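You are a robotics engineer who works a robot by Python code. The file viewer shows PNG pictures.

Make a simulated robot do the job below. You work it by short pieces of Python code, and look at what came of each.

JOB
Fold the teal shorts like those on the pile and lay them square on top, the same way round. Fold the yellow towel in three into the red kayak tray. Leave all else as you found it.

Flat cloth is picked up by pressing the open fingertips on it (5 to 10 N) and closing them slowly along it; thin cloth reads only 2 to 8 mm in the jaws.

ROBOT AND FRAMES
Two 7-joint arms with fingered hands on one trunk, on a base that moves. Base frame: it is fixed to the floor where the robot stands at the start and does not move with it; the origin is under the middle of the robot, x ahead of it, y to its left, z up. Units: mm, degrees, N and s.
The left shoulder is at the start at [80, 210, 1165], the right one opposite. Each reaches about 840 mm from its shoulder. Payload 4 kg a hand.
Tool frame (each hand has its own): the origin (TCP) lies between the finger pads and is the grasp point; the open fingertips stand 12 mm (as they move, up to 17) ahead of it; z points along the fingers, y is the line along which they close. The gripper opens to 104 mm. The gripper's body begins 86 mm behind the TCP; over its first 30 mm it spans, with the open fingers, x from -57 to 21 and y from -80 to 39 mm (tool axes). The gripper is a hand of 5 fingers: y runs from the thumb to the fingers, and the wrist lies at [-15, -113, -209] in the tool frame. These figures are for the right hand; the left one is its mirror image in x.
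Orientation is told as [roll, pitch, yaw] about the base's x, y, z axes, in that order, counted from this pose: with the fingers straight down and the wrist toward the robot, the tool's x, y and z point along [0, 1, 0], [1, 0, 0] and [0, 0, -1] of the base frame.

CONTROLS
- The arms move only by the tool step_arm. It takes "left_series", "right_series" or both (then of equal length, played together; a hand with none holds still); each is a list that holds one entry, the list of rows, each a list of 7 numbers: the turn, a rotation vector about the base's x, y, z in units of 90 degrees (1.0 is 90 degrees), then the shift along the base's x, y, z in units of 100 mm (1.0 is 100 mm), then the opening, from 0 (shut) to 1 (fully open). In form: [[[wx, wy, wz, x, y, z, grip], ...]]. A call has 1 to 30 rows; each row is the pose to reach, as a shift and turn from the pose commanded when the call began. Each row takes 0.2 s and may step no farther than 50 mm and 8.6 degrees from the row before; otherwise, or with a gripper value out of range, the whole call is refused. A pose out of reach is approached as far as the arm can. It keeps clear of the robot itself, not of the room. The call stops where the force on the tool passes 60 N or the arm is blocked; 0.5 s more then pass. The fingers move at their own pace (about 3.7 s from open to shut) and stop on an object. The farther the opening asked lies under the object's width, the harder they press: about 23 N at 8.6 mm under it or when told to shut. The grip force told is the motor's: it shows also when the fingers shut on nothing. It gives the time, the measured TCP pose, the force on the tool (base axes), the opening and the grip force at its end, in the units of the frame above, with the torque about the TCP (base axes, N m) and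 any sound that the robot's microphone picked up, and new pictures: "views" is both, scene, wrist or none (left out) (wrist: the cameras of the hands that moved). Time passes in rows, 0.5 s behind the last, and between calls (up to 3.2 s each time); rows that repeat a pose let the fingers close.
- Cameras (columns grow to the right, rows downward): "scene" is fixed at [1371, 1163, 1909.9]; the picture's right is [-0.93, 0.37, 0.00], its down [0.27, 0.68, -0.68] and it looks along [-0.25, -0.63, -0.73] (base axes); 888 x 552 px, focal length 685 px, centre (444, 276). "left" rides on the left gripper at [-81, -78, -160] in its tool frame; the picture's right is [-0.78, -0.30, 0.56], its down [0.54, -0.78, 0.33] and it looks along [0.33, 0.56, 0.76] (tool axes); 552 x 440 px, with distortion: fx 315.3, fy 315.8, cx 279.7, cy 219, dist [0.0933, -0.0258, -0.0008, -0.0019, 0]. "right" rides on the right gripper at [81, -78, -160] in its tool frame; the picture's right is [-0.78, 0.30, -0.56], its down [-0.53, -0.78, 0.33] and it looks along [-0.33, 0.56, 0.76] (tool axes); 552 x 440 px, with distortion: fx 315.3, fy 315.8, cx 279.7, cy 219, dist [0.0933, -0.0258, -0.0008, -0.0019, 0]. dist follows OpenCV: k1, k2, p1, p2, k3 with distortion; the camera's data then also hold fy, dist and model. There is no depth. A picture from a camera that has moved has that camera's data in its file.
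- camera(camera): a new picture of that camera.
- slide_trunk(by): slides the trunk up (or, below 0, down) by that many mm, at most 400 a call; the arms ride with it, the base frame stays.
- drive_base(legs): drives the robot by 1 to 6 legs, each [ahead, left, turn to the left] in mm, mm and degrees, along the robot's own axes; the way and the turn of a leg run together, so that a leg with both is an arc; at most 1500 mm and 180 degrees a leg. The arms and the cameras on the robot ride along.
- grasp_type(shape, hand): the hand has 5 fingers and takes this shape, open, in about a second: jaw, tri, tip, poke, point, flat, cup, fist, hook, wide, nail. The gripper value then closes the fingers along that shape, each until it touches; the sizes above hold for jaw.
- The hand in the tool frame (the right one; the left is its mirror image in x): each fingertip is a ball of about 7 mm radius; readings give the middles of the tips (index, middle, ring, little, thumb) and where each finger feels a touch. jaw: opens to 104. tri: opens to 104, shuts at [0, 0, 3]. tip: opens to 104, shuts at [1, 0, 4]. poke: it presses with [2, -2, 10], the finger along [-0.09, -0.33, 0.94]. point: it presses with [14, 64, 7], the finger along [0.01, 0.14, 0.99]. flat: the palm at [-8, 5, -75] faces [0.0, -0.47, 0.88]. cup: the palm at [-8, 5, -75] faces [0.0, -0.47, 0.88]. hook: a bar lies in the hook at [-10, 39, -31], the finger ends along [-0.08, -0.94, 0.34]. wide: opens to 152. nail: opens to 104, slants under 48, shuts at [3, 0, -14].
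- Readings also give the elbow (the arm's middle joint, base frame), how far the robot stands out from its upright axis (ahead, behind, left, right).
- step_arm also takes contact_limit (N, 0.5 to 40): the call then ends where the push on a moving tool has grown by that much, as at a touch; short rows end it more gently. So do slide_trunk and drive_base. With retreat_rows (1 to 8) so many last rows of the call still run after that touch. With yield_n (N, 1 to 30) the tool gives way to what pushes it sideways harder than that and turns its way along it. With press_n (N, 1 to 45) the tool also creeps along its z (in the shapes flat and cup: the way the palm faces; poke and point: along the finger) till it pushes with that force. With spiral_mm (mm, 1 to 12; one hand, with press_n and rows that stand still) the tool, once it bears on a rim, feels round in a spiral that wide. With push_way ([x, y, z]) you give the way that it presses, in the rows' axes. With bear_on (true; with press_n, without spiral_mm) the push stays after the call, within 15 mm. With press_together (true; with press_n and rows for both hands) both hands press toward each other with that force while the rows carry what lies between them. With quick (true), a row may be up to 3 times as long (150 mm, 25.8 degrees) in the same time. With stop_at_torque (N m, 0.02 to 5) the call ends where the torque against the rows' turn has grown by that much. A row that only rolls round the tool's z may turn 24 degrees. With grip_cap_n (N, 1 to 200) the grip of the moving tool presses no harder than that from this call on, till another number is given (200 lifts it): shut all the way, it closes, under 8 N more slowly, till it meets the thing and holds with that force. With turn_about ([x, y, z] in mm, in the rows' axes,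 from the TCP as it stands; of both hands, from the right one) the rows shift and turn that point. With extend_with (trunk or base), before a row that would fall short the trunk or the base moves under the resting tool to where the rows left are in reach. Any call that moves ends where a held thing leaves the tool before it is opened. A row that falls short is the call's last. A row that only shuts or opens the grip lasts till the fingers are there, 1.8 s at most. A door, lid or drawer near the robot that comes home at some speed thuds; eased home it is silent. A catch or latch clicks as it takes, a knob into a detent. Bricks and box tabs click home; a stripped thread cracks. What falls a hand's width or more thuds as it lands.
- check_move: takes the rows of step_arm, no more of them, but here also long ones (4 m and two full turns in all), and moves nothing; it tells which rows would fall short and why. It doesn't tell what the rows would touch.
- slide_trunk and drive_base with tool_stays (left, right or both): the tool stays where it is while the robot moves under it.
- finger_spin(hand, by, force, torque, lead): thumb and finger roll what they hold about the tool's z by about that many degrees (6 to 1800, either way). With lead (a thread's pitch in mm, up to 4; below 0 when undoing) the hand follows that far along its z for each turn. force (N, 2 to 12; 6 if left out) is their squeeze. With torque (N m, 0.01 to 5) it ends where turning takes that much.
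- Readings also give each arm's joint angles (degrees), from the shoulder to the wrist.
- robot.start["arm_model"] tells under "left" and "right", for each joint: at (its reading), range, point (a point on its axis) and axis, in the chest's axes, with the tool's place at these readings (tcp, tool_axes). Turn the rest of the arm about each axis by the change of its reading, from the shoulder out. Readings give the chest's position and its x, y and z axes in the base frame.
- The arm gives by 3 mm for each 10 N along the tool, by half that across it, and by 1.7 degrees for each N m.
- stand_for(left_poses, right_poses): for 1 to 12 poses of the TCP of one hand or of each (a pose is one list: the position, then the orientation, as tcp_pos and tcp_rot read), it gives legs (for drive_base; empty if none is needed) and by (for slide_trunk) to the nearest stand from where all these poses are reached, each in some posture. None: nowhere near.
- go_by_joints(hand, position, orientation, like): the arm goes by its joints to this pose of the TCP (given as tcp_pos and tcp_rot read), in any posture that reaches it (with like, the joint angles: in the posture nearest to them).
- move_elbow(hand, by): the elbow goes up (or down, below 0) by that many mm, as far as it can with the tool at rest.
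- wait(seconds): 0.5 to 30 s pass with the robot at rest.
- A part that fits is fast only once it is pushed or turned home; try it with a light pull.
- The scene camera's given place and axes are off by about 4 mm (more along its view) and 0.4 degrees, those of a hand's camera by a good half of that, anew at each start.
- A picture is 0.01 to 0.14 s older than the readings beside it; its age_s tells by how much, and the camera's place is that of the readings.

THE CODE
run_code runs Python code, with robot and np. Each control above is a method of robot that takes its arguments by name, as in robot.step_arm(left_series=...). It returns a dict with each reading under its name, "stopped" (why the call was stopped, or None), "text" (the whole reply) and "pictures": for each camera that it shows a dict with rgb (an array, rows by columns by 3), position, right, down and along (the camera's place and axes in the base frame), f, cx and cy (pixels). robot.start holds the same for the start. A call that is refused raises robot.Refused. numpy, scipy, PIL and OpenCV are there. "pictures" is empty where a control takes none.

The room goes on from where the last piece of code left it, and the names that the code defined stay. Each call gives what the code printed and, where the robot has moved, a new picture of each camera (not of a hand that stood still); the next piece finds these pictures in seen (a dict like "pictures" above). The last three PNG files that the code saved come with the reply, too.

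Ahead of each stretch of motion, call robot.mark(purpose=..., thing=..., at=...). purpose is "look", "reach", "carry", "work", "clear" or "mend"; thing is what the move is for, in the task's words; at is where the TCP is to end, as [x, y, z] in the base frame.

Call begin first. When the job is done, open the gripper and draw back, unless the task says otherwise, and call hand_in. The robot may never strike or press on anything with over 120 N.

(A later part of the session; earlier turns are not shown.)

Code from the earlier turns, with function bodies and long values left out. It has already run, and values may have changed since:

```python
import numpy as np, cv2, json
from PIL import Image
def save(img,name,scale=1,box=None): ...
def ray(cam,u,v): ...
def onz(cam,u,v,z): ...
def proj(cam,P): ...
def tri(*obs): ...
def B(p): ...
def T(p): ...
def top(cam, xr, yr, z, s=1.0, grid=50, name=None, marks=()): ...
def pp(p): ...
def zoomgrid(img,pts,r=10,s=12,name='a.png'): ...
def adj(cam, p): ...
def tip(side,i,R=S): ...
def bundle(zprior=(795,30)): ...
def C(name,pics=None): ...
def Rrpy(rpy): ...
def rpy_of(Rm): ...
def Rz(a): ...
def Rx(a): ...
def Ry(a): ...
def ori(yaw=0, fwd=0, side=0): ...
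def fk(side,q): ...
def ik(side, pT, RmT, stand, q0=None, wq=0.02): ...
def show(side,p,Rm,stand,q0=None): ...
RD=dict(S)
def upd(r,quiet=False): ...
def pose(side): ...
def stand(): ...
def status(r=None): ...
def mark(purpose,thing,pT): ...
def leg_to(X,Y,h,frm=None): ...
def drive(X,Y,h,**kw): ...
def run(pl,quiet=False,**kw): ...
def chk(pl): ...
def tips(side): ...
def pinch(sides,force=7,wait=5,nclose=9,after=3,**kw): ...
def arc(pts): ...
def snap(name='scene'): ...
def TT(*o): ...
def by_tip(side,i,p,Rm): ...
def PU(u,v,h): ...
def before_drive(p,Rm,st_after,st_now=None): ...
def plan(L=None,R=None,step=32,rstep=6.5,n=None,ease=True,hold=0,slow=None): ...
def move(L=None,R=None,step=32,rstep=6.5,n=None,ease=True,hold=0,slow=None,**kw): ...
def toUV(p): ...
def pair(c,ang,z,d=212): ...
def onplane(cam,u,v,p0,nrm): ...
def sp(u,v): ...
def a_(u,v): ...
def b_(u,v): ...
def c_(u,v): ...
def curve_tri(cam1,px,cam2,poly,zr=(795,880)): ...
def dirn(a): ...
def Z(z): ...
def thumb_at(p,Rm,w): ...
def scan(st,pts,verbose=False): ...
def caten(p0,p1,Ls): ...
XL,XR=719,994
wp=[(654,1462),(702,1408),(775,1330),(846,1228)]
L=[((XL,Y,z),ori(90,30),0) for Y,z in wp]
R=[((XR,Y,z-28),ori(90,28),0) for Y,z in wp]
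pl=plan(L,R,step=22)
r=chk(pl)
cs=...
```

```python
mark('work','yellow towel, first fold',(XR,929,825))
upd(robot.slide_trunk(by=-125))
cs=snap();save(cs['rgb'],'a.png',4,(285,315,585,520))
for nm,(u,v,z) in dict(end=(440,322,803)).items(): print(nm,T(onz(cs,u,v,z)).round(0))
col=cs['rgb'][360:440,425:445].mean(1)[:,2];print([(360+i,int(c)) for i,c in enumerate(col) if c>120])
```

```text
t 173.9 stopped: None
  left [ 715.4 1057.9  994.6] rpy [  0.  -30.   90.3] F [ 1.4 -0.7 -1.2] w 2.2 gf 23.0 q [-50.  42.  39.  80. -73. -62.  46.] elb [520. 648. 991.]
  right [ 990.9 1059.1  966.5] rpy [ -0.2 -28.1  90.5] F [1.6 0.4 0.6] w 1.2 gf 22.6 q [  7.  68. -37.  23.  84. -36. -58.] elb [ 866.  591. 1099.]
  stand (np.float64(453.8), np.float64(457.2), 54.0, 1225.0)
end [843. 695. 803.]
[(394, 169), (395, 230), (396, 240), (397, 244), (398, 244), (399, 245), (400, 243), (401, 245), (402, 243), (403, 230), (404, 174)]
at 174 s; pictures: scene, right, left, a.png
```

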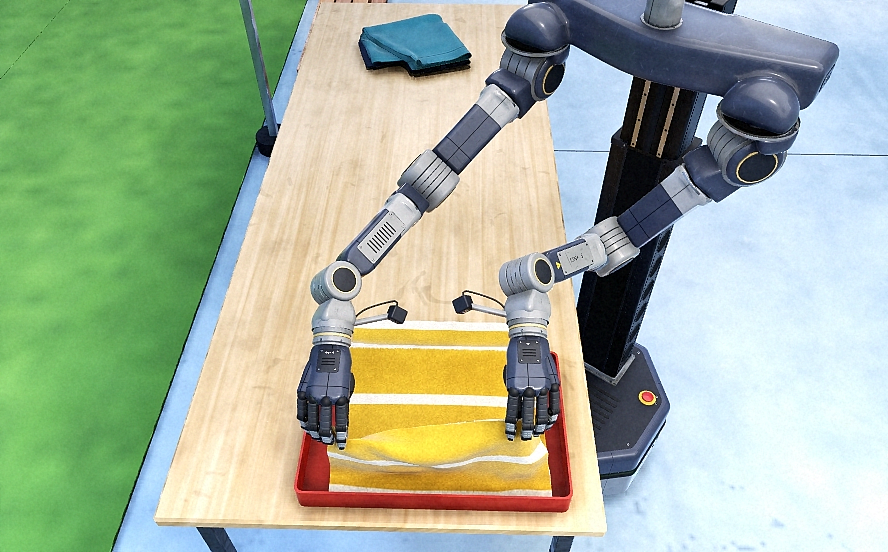

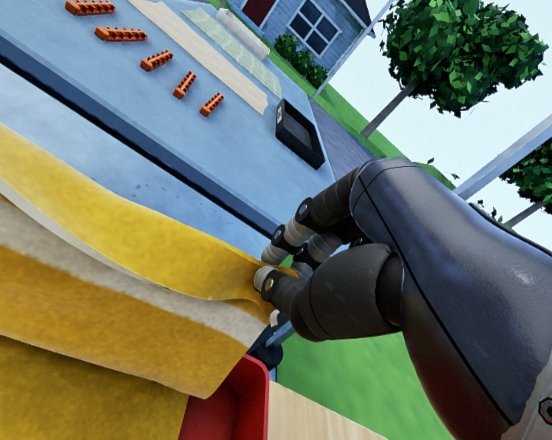

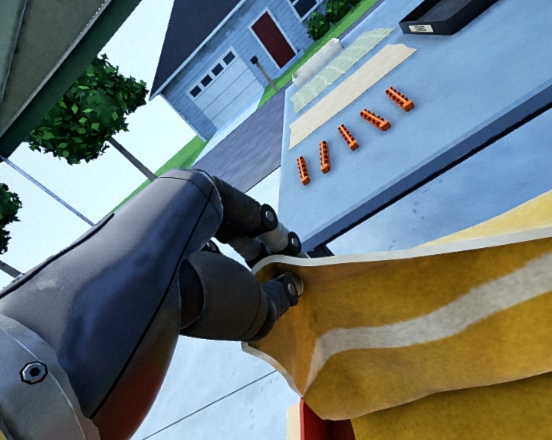

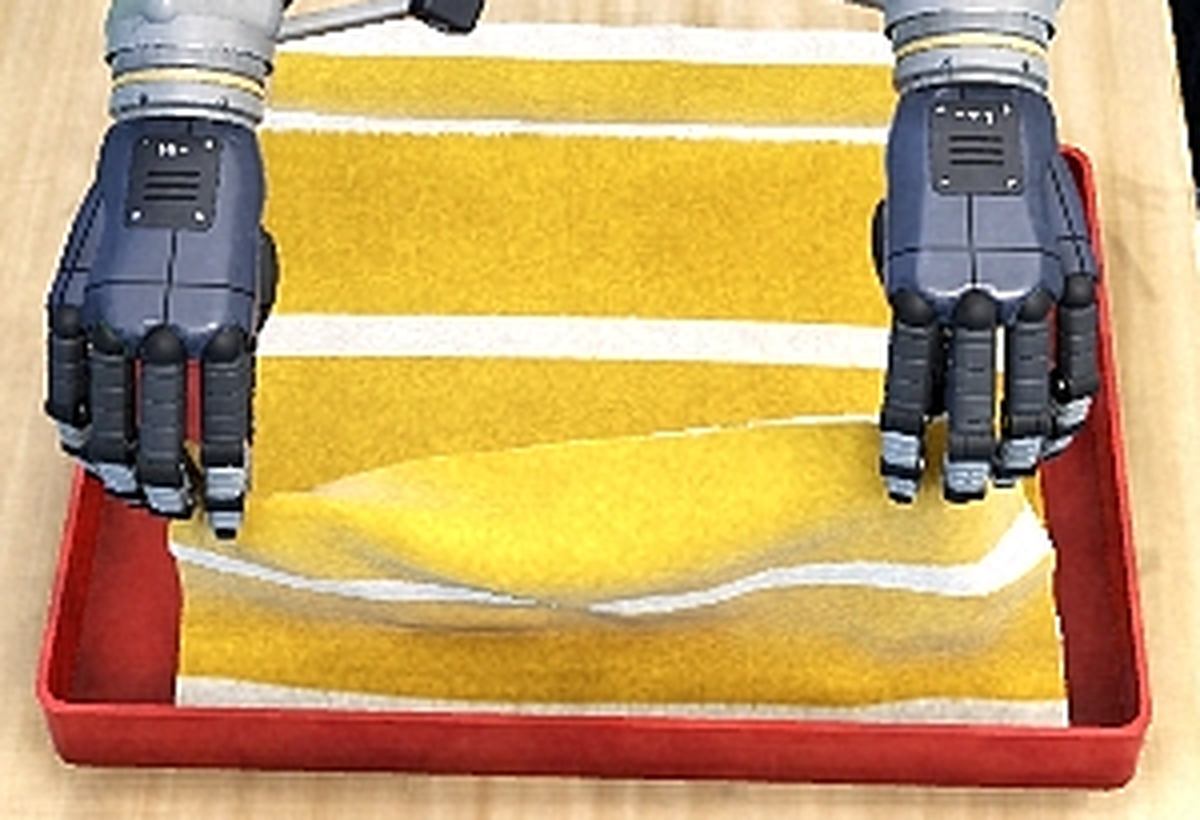

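```python
Lw=[(1030,960,28),(975,906,24),(925,863,18),(902,844,15),(899,834,14),(899,828,14)]
Rw=[(1035,936,25),(985,896,14),(940,869,2),(918,857,-6),(922,839,-7),(927,826,-6)]
L=[((717,Y,z),ori(90,a),0) for Y,z,a in Lw];R=[((992,Y,z),ori(90,a),0) for Y,z,a in Rw]
pl=plan(L,R,step=20,rstep=5,slow=[1,1,1,1.2,1.8,2]);r=chk(pl)
if 'every row' in r['text']:
    run(pl)
```

```text
[17, 17] every row is in reach
left fingertips at the last pose, as now bent (base frame): [[1023.0, 555.0, 825.0], [1005.0, 563.0, 826.0], [986.0, 564.0, 828.0], [971.0, 569.0, 840.0], [1010.0, 549.0, 826.0]]
right fingertips at the last pose, as now bent (base frame): [[1273.0, 484.0, 819.0], [1287.0, 470.0, 822.0], [1301.0, 462.0, 825.0], [1315.0, 459.0, 836.0], [1267.0, 469.0, 824.0]]
t 179.1 stopped: None
  left [717.4 898.6 826.8] rpy [ -0.1 -14.   90. ] F [-0.   0.3  1.1] w 2.2 gf 22.7 q [-70.  25.  43.  78. -63. -75.  68.] elb [437. 600. 947.]
  right [991.2 927.  827.4] rpy [-0.   6.  89.9] F [ 1.5 -0.9  5.4] w 0.5 gf 23.2 q [ 13.  64. -54.  27.  64. -54. -34.] elb [ 881.  562. 1082.]
  stand (np.float64(453.8), np.float64(457.2), 54.0, 1224.4)
   left joints allow a turn about the tool's z of : [240.0, -110.0]
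   right joints allow a turn about the tool's z of : [80.0, -10.0]
at 179 s; pictures: scene, right, left
```

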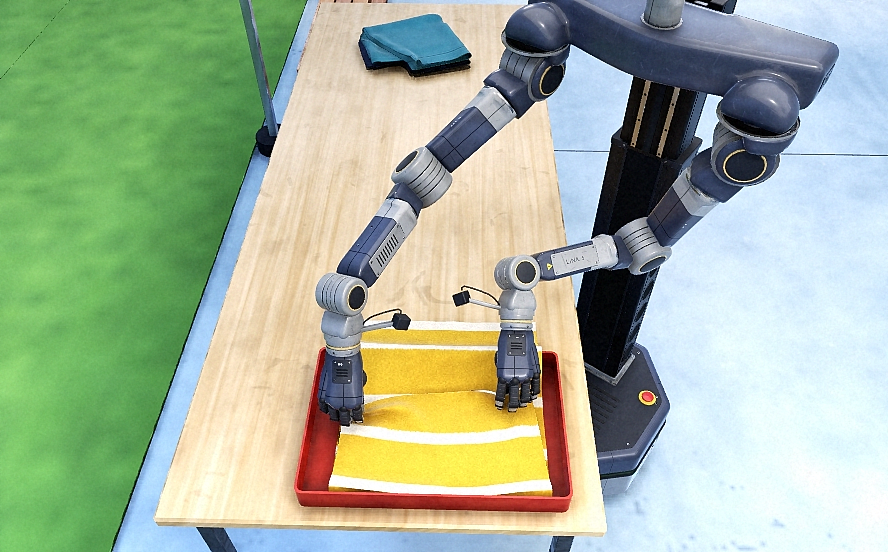

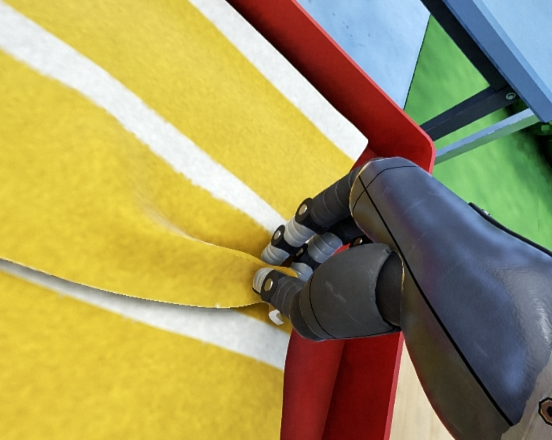

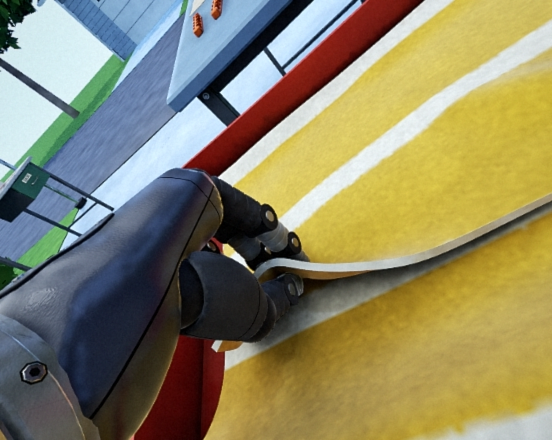

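```python
mark('clear','yellow towel',(990,860,890))
move([((717,894,829),None,14),((717,887,832),None,28)],[((991,919,829),ori(90,-3),18),((991,909,829),ori(90,0),36)],n=7,ease=False,quiet=True)
L=[((717,874,842),ori(90,10),34),((715,866,870),ori(90,6),40),((705,830,895),ori(88,3),40),((688,755,885),ori(86,0),40),((682,725,845),ori(85,0),40)]
R=[((991,901,838),None,40),((991,893,868),None,40),((991,845,895),None,40),((990,757,885),None,40),((990,725,845),None,40)]
pl=plan(L,R,step=28,slow=[2,1.5,1,1,1.2]);r=chk(pl)
if 'every row' in r['text']:
    mark('reach','yellow towel, tail corners',(990,725,813))
    run(pl)
```

```text
[12, 12] every row is in reach
left fingertips at the last pose, as now bent (base frame): [[925.0, 420.0, 841.0], [910.0, 428.0, 841.0], [896.0, 435.0, 845.0], [882.0, 445.0, 857.0], [900.0, 386.0, 842.0]]
right fingertips at the last pose, as now bent (base frame): [[1198.0, 310.0, 841.0], [1214.0, 303.0, 841.0], [1229.0, 297.0, 845.0], [1244.0, 293.0, 857.0], [1184.0, 261.0, 842.0]]
t 184.2 stopped: None
  left [681.8 725.4 844.7] rpy [ 0.1 -0.1 85.1] F [-0.8  0.2  1.4] w 38.9 gf 0.1 q [ -93.   17.   40.   97.  -49. -101.   71.] elb [381. 590. 933.]
  right [990.4 724.8 844.7] rpy [ 0.1  0.1 89.9] F [0.5 0.6 2.1] w 37.2 gf 0.0 q [ 61.  40. -63.  82.  56. -69. -36.] elb [852. 360. 987.]
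  stand (np.float64(453.8), np.float64(457.2), 54.1, 1224.3)
   left joints allow a turn about the tool's z of : [150.0, -130.0]
   right joints allow a turn about the tool's z of : [140.0, -130.0]
at 184 s; pictures: scene, right, left
```

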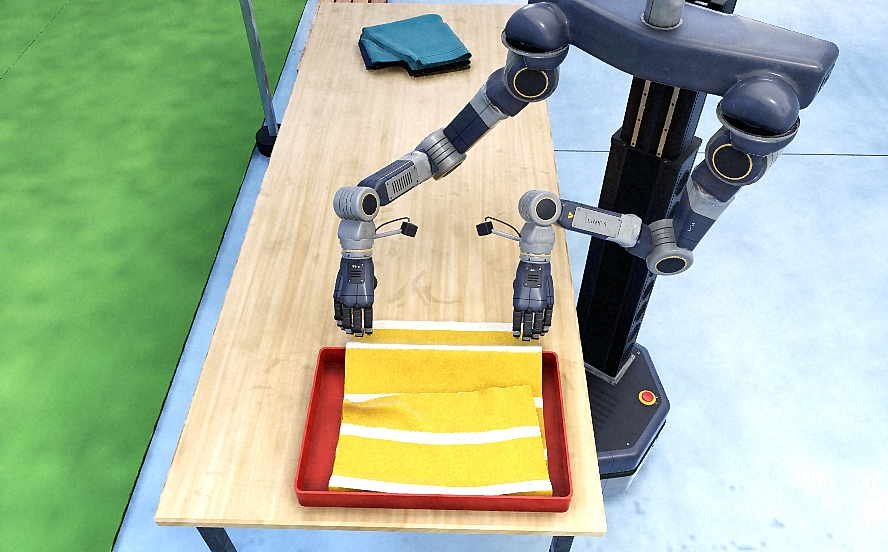

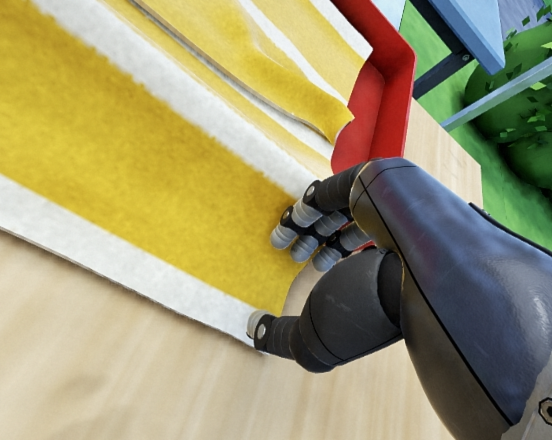

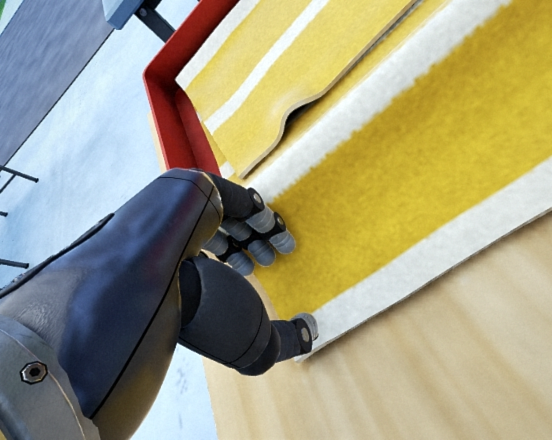

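```python
P10=dict(seen);cs,cl,cr=C('scene'),C('left'),C('right')
top(cs,(580,1110),(660,1130),812,2,50,'a.png')
save(cs['rgb'],'b.png',4,(285,315,585,520))
a=top(cl,(620,760),(660,800),804,3.5,20,marks=tips('left'));b=top(cr,(920,1060),(660,800),804,3.5,20,marks=tips('right'))
Image.fromarray(np.hstack([a,b])).save('c.png')
```

```text
at 184 s; pictures: a.png, b.png, c.png
```

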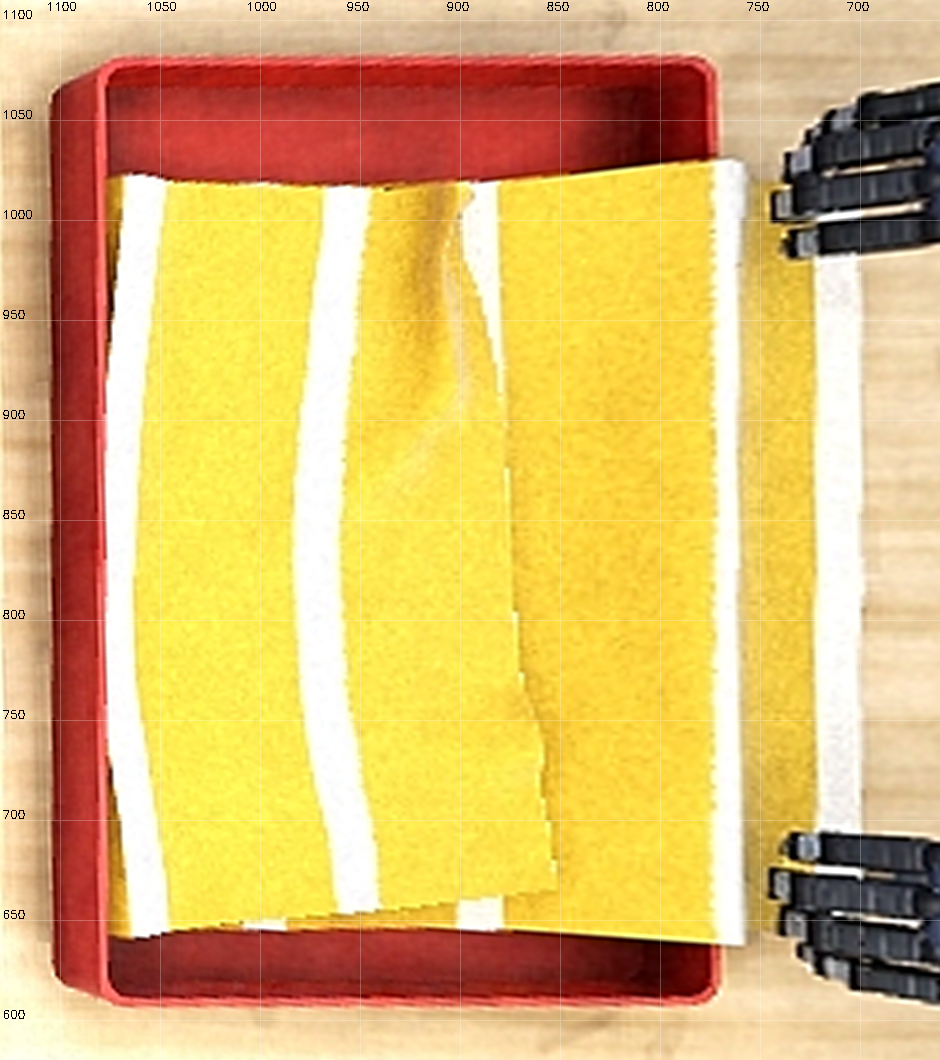

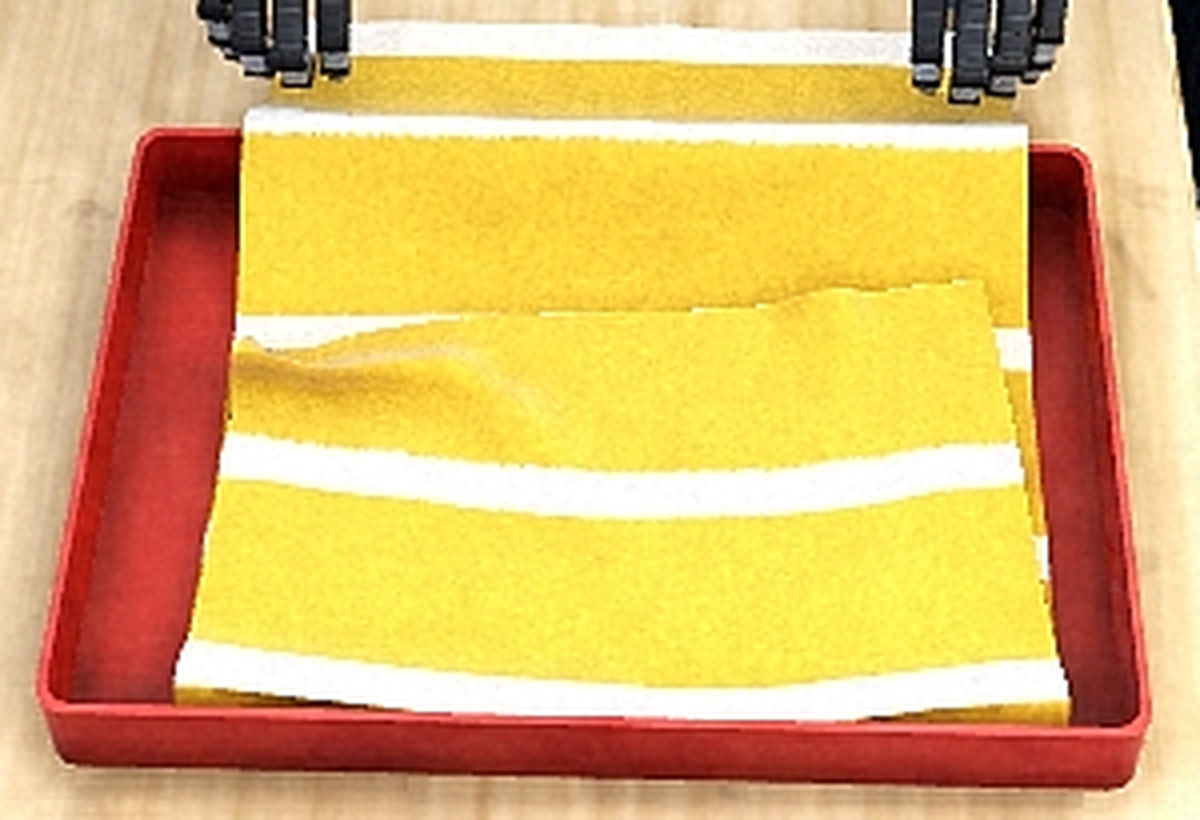

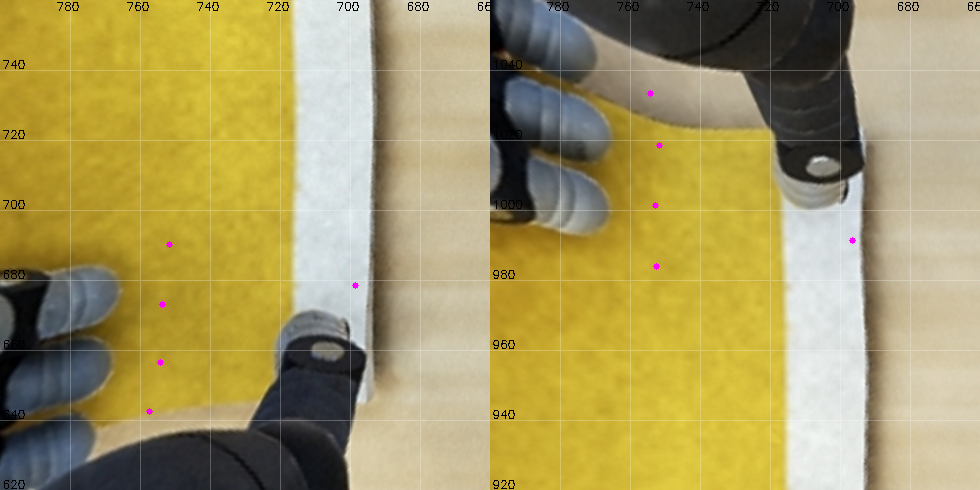

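```python
move([((680,725,818),ori(86,0),42)],[((990,725,818),ori(90,0),42)],n=3,quiet=True)
r=pinch(['left','right'],force=7,wait=3,nclose=9,after=2)
cs=snap();save(cs['rgb'],'a.png',4,(285,300,585,520))
```

```text
t 190.4 stopped: None
  left [680.  725.6 814.4] rpy [-0.2 -0.4 86. ] F [-0.4  2.1  7.1] w 8.4 gf 22.8 q [-93.  14.  40.  93. -47. -98.  77.] elb [370. 599. 930.]
  right [989.4 725.2 814.5] rpy [ 0.2 -0.2 89.9] F [-0.2 -0.7  8.4] w 8.9 gf 23.3 q [ 61.  37. -63.  78.  55. -65. -39.] elb [841. 362. 979.]
  stand (np.float64(453.8), np.float64(457.2), 54.1, 1224.3)
   left_mean force : [-0.55, 0.93, 5.97]
   right_mean force : [0.79, 0.25, 6.18]
   left joints allow a turn about the tool's z of : [160.0, -130.0]
   right joints allow a turn about the tool's z of : [210.0, -110.0]
at 191 s; pictures: scene, right, left, a.png
```

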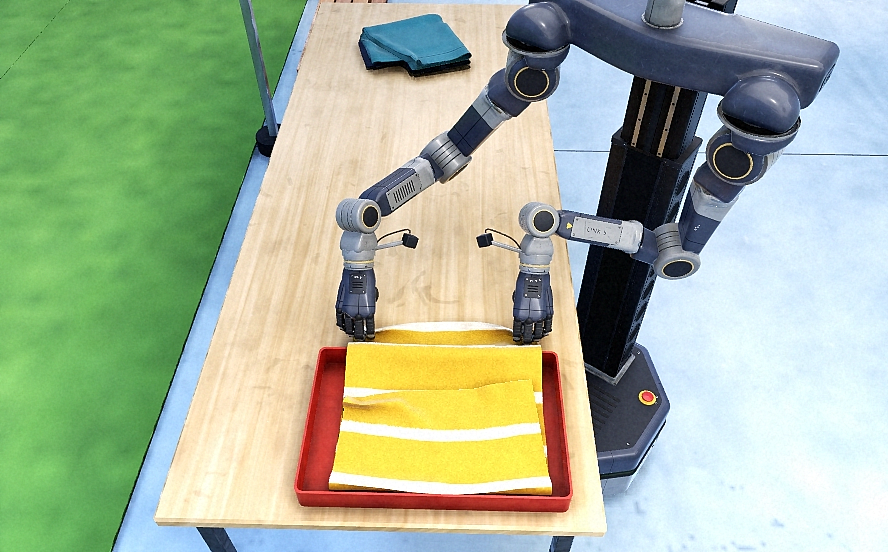

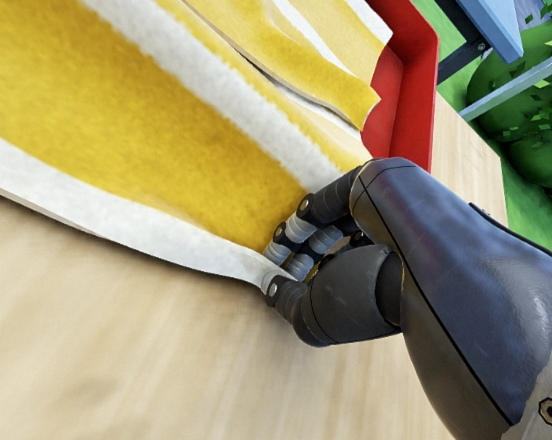

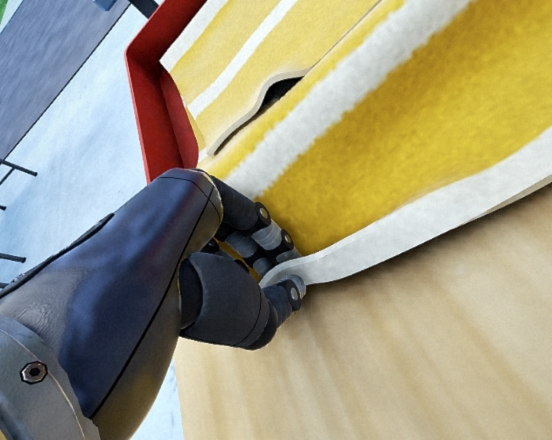

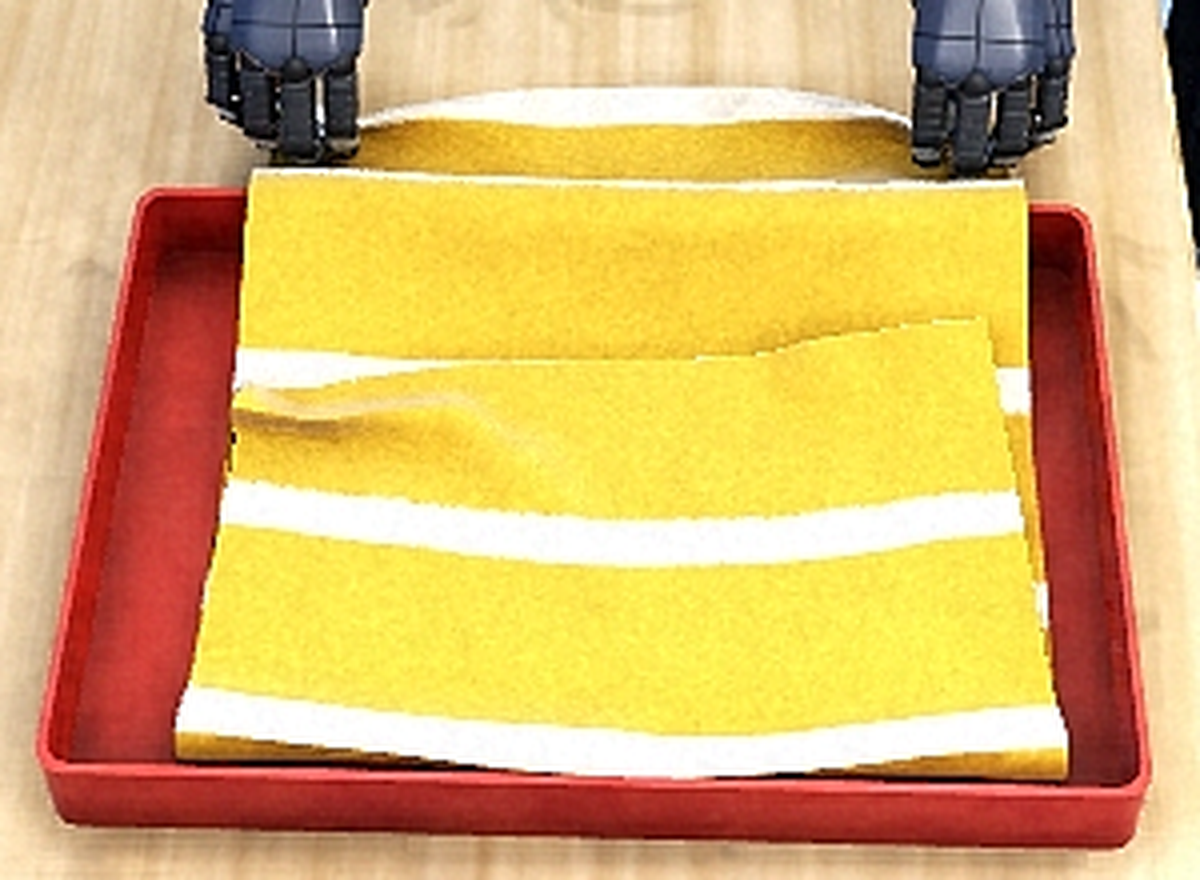

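```python
wp=[(716,832),(706,862),(722,912),(765,955),(812,976)]
L=[((680,Y,z),ori(87,3*i),0) for i,(Y,z) in enumerate(wp)];R=[((990,Y,z),ori(90,2*i),0) for i,(Y,z) in enumerate(wp)]
pl=plan(L,R,step=20,slow=[1.6,1.4,1,1,1]);r=chk(pl)
if 'every row' in r['text']:
    mark('work','yellow towel, second fold',(990,1003,838))
    run(pl)
    cs=snap();save(cs['rgb'],'a.png',4,(285,280,585,520))
    if min(RD['left_gripper_width'],RD['right_gripper_width'])>0.4:
        s=stand();drive(s[0],s[1]+85,s[2])
```

```text
[14, 14] every row is in reach
left fingertips at the last pose, as now bent (base frame): [[952.0, 493.0, 971.0], [937.0, 500.0, 972.0], [919.0, 502.0, 973.0], [905.0, 508.0, 987.0], [941.0, 480.0, 972.0]]
right fingertips at the last pose, as now bent (base frame): [[1226.0, 380.0, 970.0], [1242.0, 371.0, 971.0], [1256.0, 360.0, 974.0], [1270.0, 355.0, 986.0], [1224.0, 362.0, 972.0]]
t 194.0 stopped: None
  left [680.4 811.5 973.3] rpy [  0.3 -11.6  86.8] F [-2.  -2.5 -1.2] w 7.2 gf 23.2 q [ -78.   29.   32.  106.  -65. -102.   48.] elb [445. 585. 954.]
  right [990.5 811.6 972.9] rpy [-0.1 -7.9 90.3] F [ 0.   0.  -0.2] w 8.4 gf 23.2 q [ 47.  54. -53.  81.  62. -71. -24.] elb [ 906.  415. 1039.]
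  stand (np.float64(453.8), np.float64(457.2), 54.0, 1225.1)
   left joints allow a turn about the tool's z of : [110.0, -140.0]
   right joints allow a turn about the tool's z of : [120.0, -100.0]
t 196.2 stopped: None
  left [678.8 896.2 973.2] rpy [  0.3 -11.6  86.9] F [-0.9 -0.   0.1] w 4.8 gf 23.2 q [ -78.   29.   32.  106.  -65. -102.   48.] elb [444. 669. 954.]
  right [988.9 897.3 973. ] rpy [-0.2 -7.9 90.4] F [ 0.2  0.2 -0.5] w 8.4 gf 23.3 q [ 47.  54. -53.  81.  62. -71. -24.] elb [ 906.  500. 1038.]
  stand (np.float64(455.4), np.float64(541.6), 54.3, 1225.1)
at 196 s; pictures: scene, right, left, a.png
```

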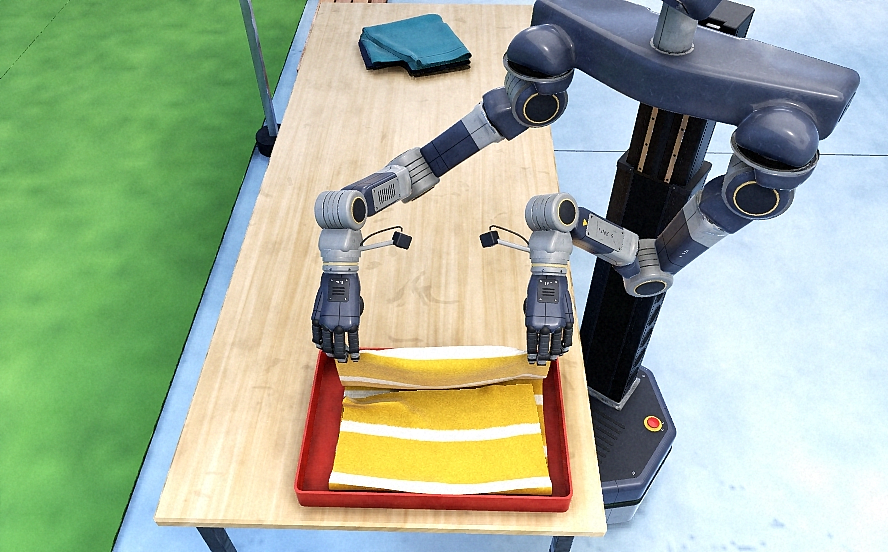

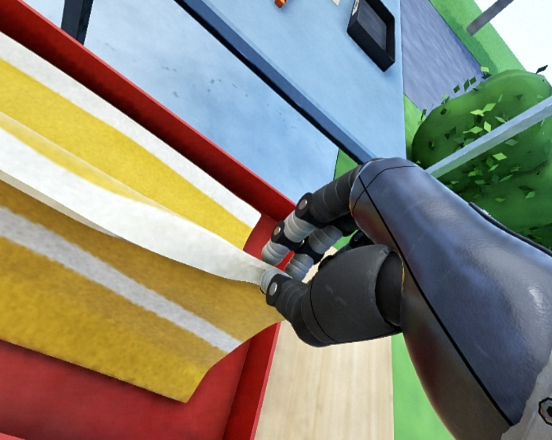

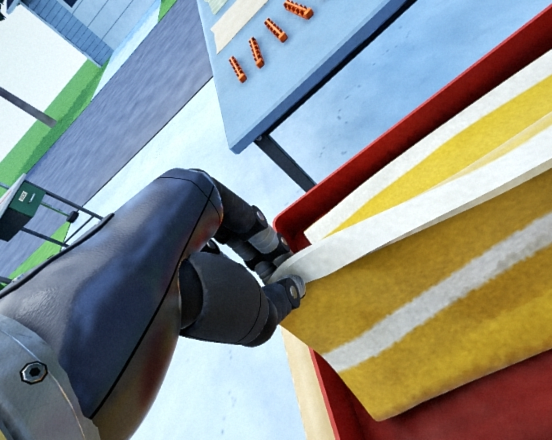

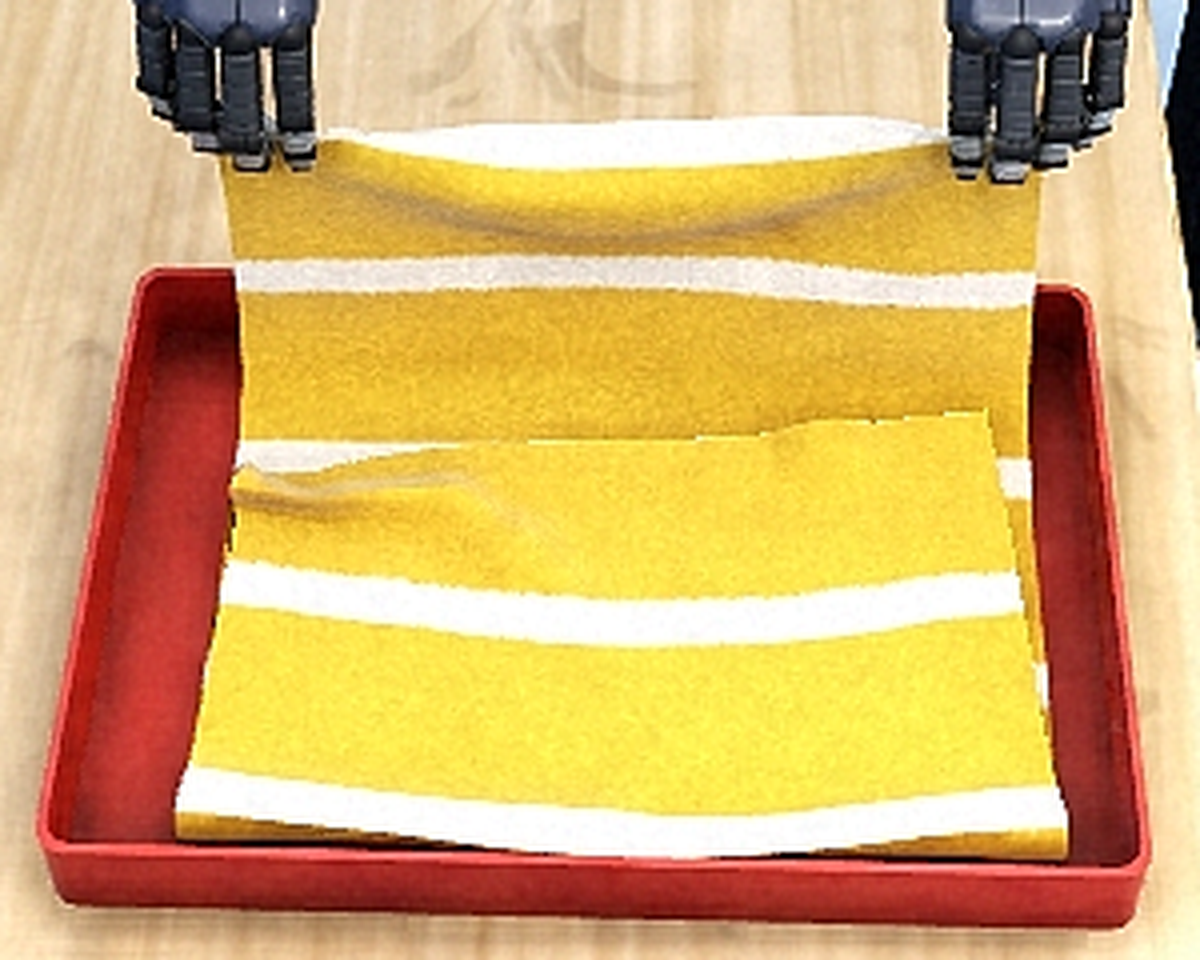

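```python
wp=[(940,945,8),(982,900,3),(1008,862,-2),(1018,845,-4)]
L=[((679,Y,z),ori(89,a),0) for Y,z,a in wp];R=[((989,Y,z),ori(90,a),0) for Y,z,a in wp]
pl=plan(L,R,step=20);r=chk(pl)
if 'every row' in r['text']:
    mark('work','yellow towel, second fold',(989,1030,838))
    run(pl)
    cs=snap();top(cs,(580,1110),(760,1130),822,2,50,'a.png')
```

```text
[11, 11] every row is in reach
left fingertips at the last pose, as now bent (base frame): [[1028.0, 685.0, 840.0], [1014.0, 688.0, 841.0], [997.0, 690.0, 844.0], [984.0, 699.0, 857.0], [1021.0, 672.0, 844.0]]
right fingertips at the last pose, as now bent (base frame): [[1305.0, 570.0, 840.0], [1321.0, 561.0, 841.0], [1335.0, 551.0, 844.0], [1349.0, 547.0, 856.0], [1303.0, 553.0, 845.0]]
t 199.6 stopped: None
  left [ 679.  1018.   844.9] rpy [-0.2  4.1 88.9] F [-0.5 -2.2  1.4] w 4.8 gf 23.3 q [-56.  30.  44.  86. -43. -82.  42.] elb [466. 713. 957.]
  right [ 988.7 1017.9  845.2] rpy [-0.2  3.8 90.1] F [0.8 1.9 1.8] w 8.2 gf 23.0 q [ 14.  63. -52.  31.  62. -55. -32.] elb [ 882.  641. 1079.]
  stand (np.float64(455.4), np.float64(541.5), 54.2, 1225.1)
   left joints allow a turn about the tool's z of : [220.0, -120.0]
   right joints allow a turn about the tool's z of : [90.0, -10.0]
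at 200 s; pictures: scene, right, left, a.png
```

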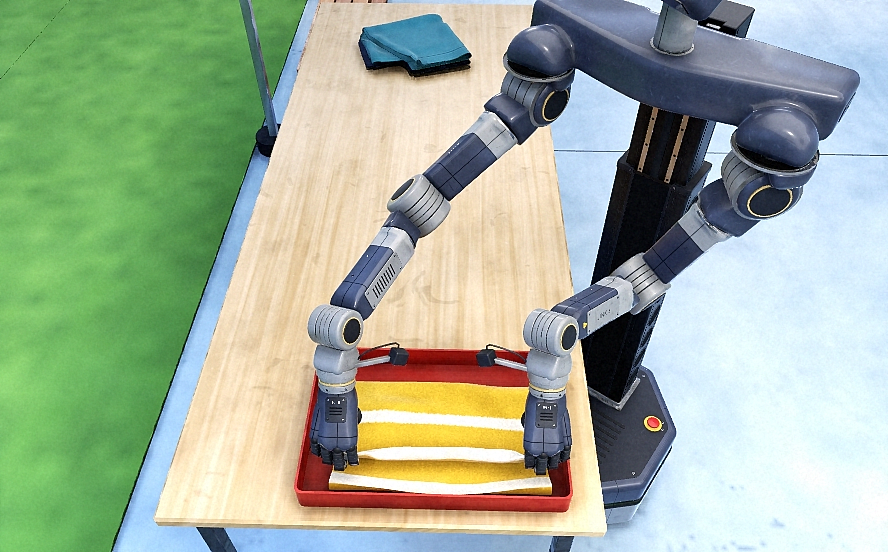

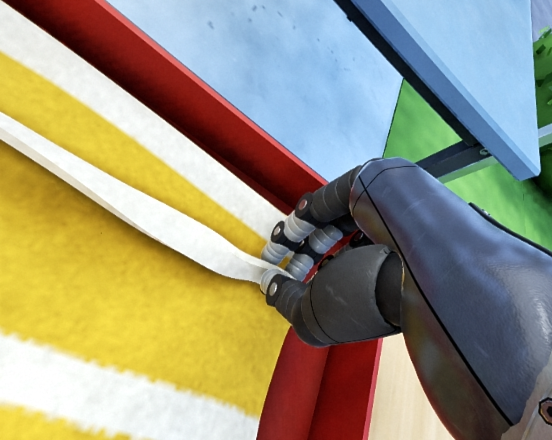

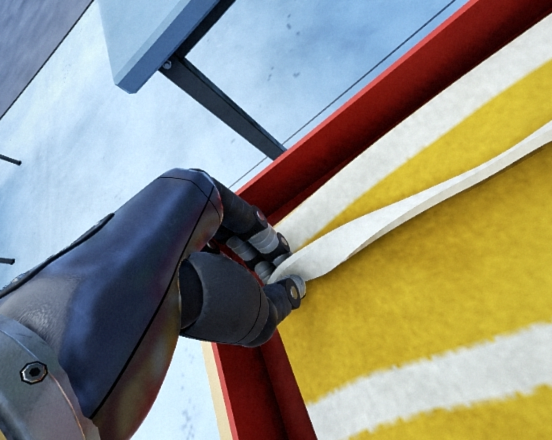

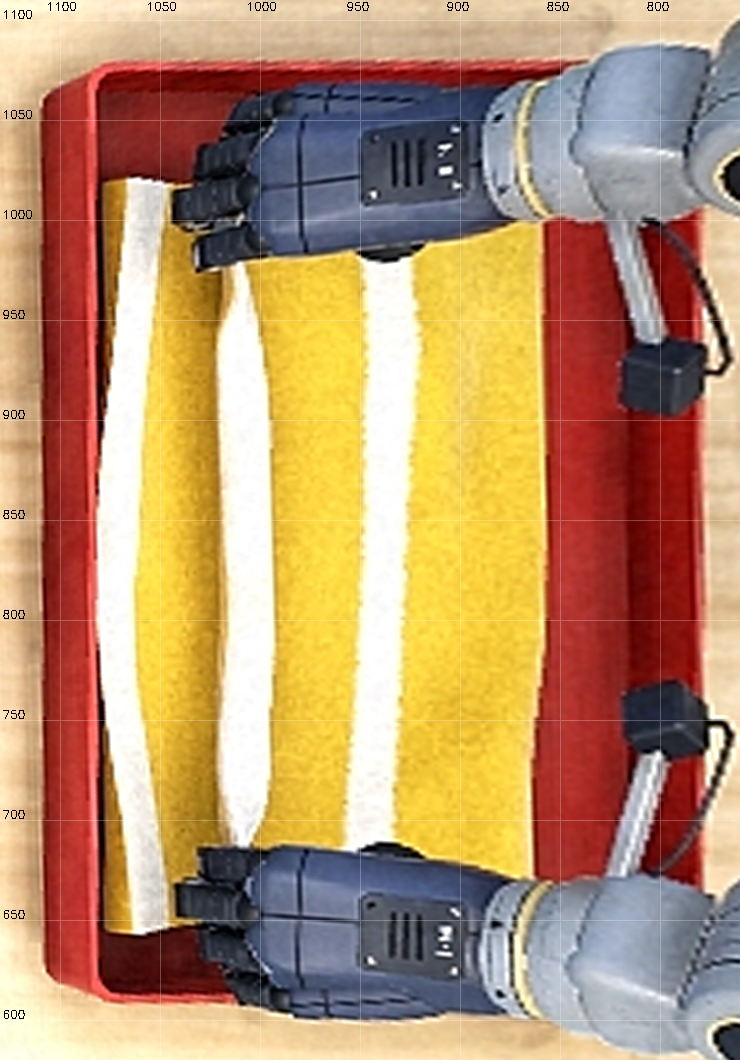

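```python
mark('clear','yellow towel',(989,1020,842))
L=[((679,1020,839),ori(89,-2),0),((679,1018,840),ori(89,2),20),((679,1016,843),ori(89,8),42)]
R=[((989,1023,839),ori(90,-2),0),((989,1021,840),ori(90,2),20),((989,1019,843),ori(90,8),42)]
move(L,R,n=9,ease=False,hold=1);print(tips('left').round(0),tips('right').round(0))
```

```text
t 201.8 stopped: None
  left [ 678.9 1015.4  842.9] rpy [ 0.3 -8.1 88.8] F [-1.5 -0.1 -1.4] w 41.3 gf 0.2 q [-62.  22.  41.  88. -51. -77.  54.] elb [428. 705. 942.]
  right [ 989.4 1018.8  843.2] rpy [-0.  -7.8 89.9] F [ 0.   1.2 -0.5] w 41.5 gf 0.1 q [ 22.  56. -51.  42.  65. -46. -37.] elb [ 882.  602. 1045.]
  stand (np.float64(455.4), np.float64(541.5), 54.2, 1225.2)
   left joints allow a turn about the tool's z of : [240.0, -130.0]
   right joints allow a turn about the tool's z of : [110.0, -30.0]
[[ 685. 1044.  843.]
 [ 668. 1044.  843.]
 [ 651. 1044.  848.]
 [ 636. 1044.  859.]
 [ 678.  988.  836.]] [[ 983. 1047.  843.]
 [1002. 1047.  843.]
 [1018. 1049.  847.]
 [1033. 1047.  860.]
 [ 989.  991.  837.]]
at 202 s; pictures: scene, right, left
```

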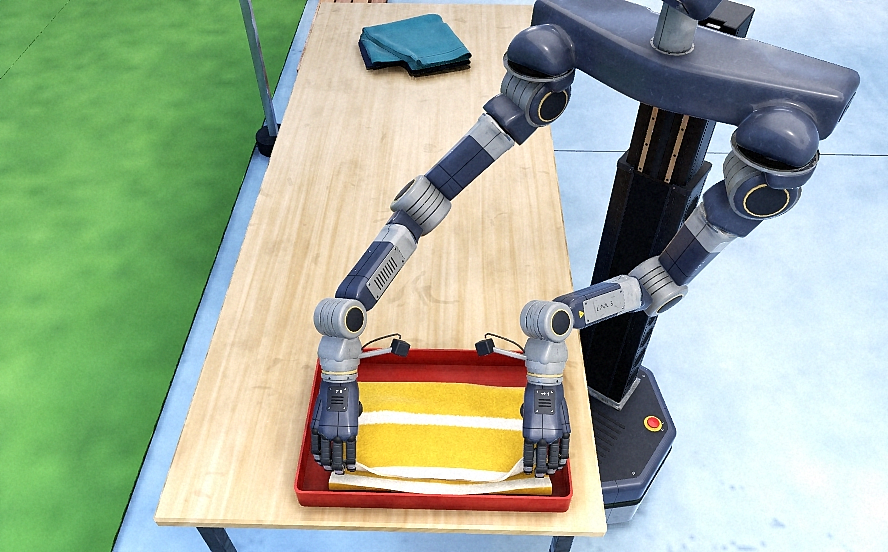

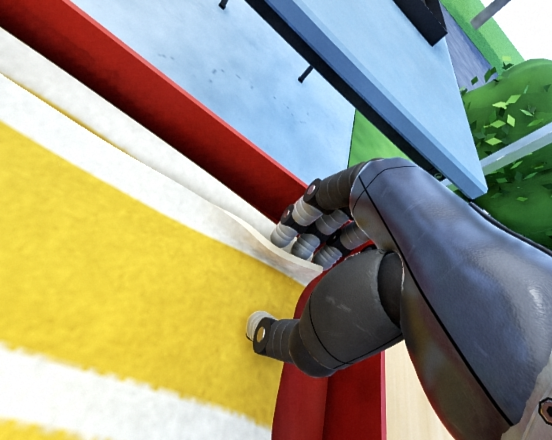

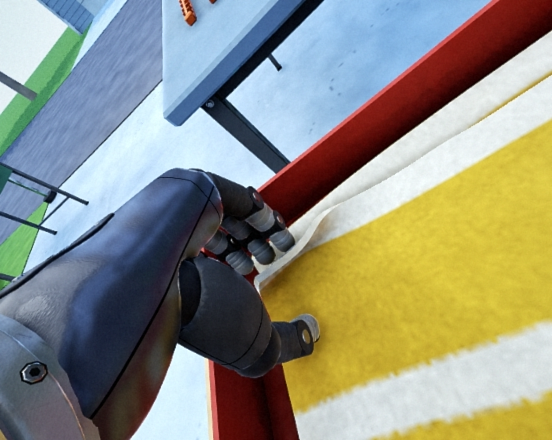

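```python
def th(X,Y,z,a,yaw): Rm=ori(yaw,a);return (thumb_at((X,Y,z),Rm,42),Rm,42)
wp=[(998,835,20),(1012,833,32),(1030,833,38),(1046,835,38),(1046,862,34),(1010,925,22),(950,985,10)]
L=[th(674,Y,z,a,89) for Y,z,a in wp];R=[th(994,Y,z,a,90) for Y,z,a in wp]
pl=plan(L,R,step=24,rstep=6,slow=[1,1.2,2,2.4,1.5,1,1]);r=chk(pl)
if 'every row' in r['text']:
    mark('work','yellow towel, smooth the end',R[3][0])
    run(pl)
    cs=snap();top(cs,(580,1110),(760,1130),820,2,50,'a.png');save(cs['rgb'],'b.png',4,(285,330,585,520))
```

```text
[18, 18] every row is in reach
left fingertips at the last pose, as now bent (base frame): [[1018.0, 664.0, 994.0], [1002.0, 671.0, 994.0], [987.0, 678.0, 998.0], [972.0, 683.0, 1010.0], [990.0, 614.0, 985.0]]
right fingertips at the last pose, as now bent (base frame): [[1301.0, 545.0, 993.0], [1316.0, 538.0, 993.0], [1332.0, 532.0, 997.0], [1346.0, 525.0, 1009.0], [1284.0, 490.0, 984.0]]
t 206.0 stopped: None
  left [674.6 977.9 992.9] rpy [ -0.2 -10.   89.2] F [-1.2  1.  -1.5] w 41.3 gf 0.0 q [-67.  36.  38. 103. -63. -94.  37.] elb [490. 683. 975.]
  right [994.2 977.2 992. ] rpy [  0.2 -10.1  90.1] F [-0.5  1.   0.7] w 42.0 gf 0.1 q [ 34.  63. -53.  66.  65. -63. -22.] elb [ 922.  558. 1077.]
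  stand (np.float64(455.4), np.float64(541.5), 54.2, 1225.0)
   left joints allow a turn about the tool's z of : [100.0, -140.0]
   right joints allow a turn about the tool's z of : [140.0, -60.0]
at 206 s; pictures: scene, right, left, a.png, b.png
```

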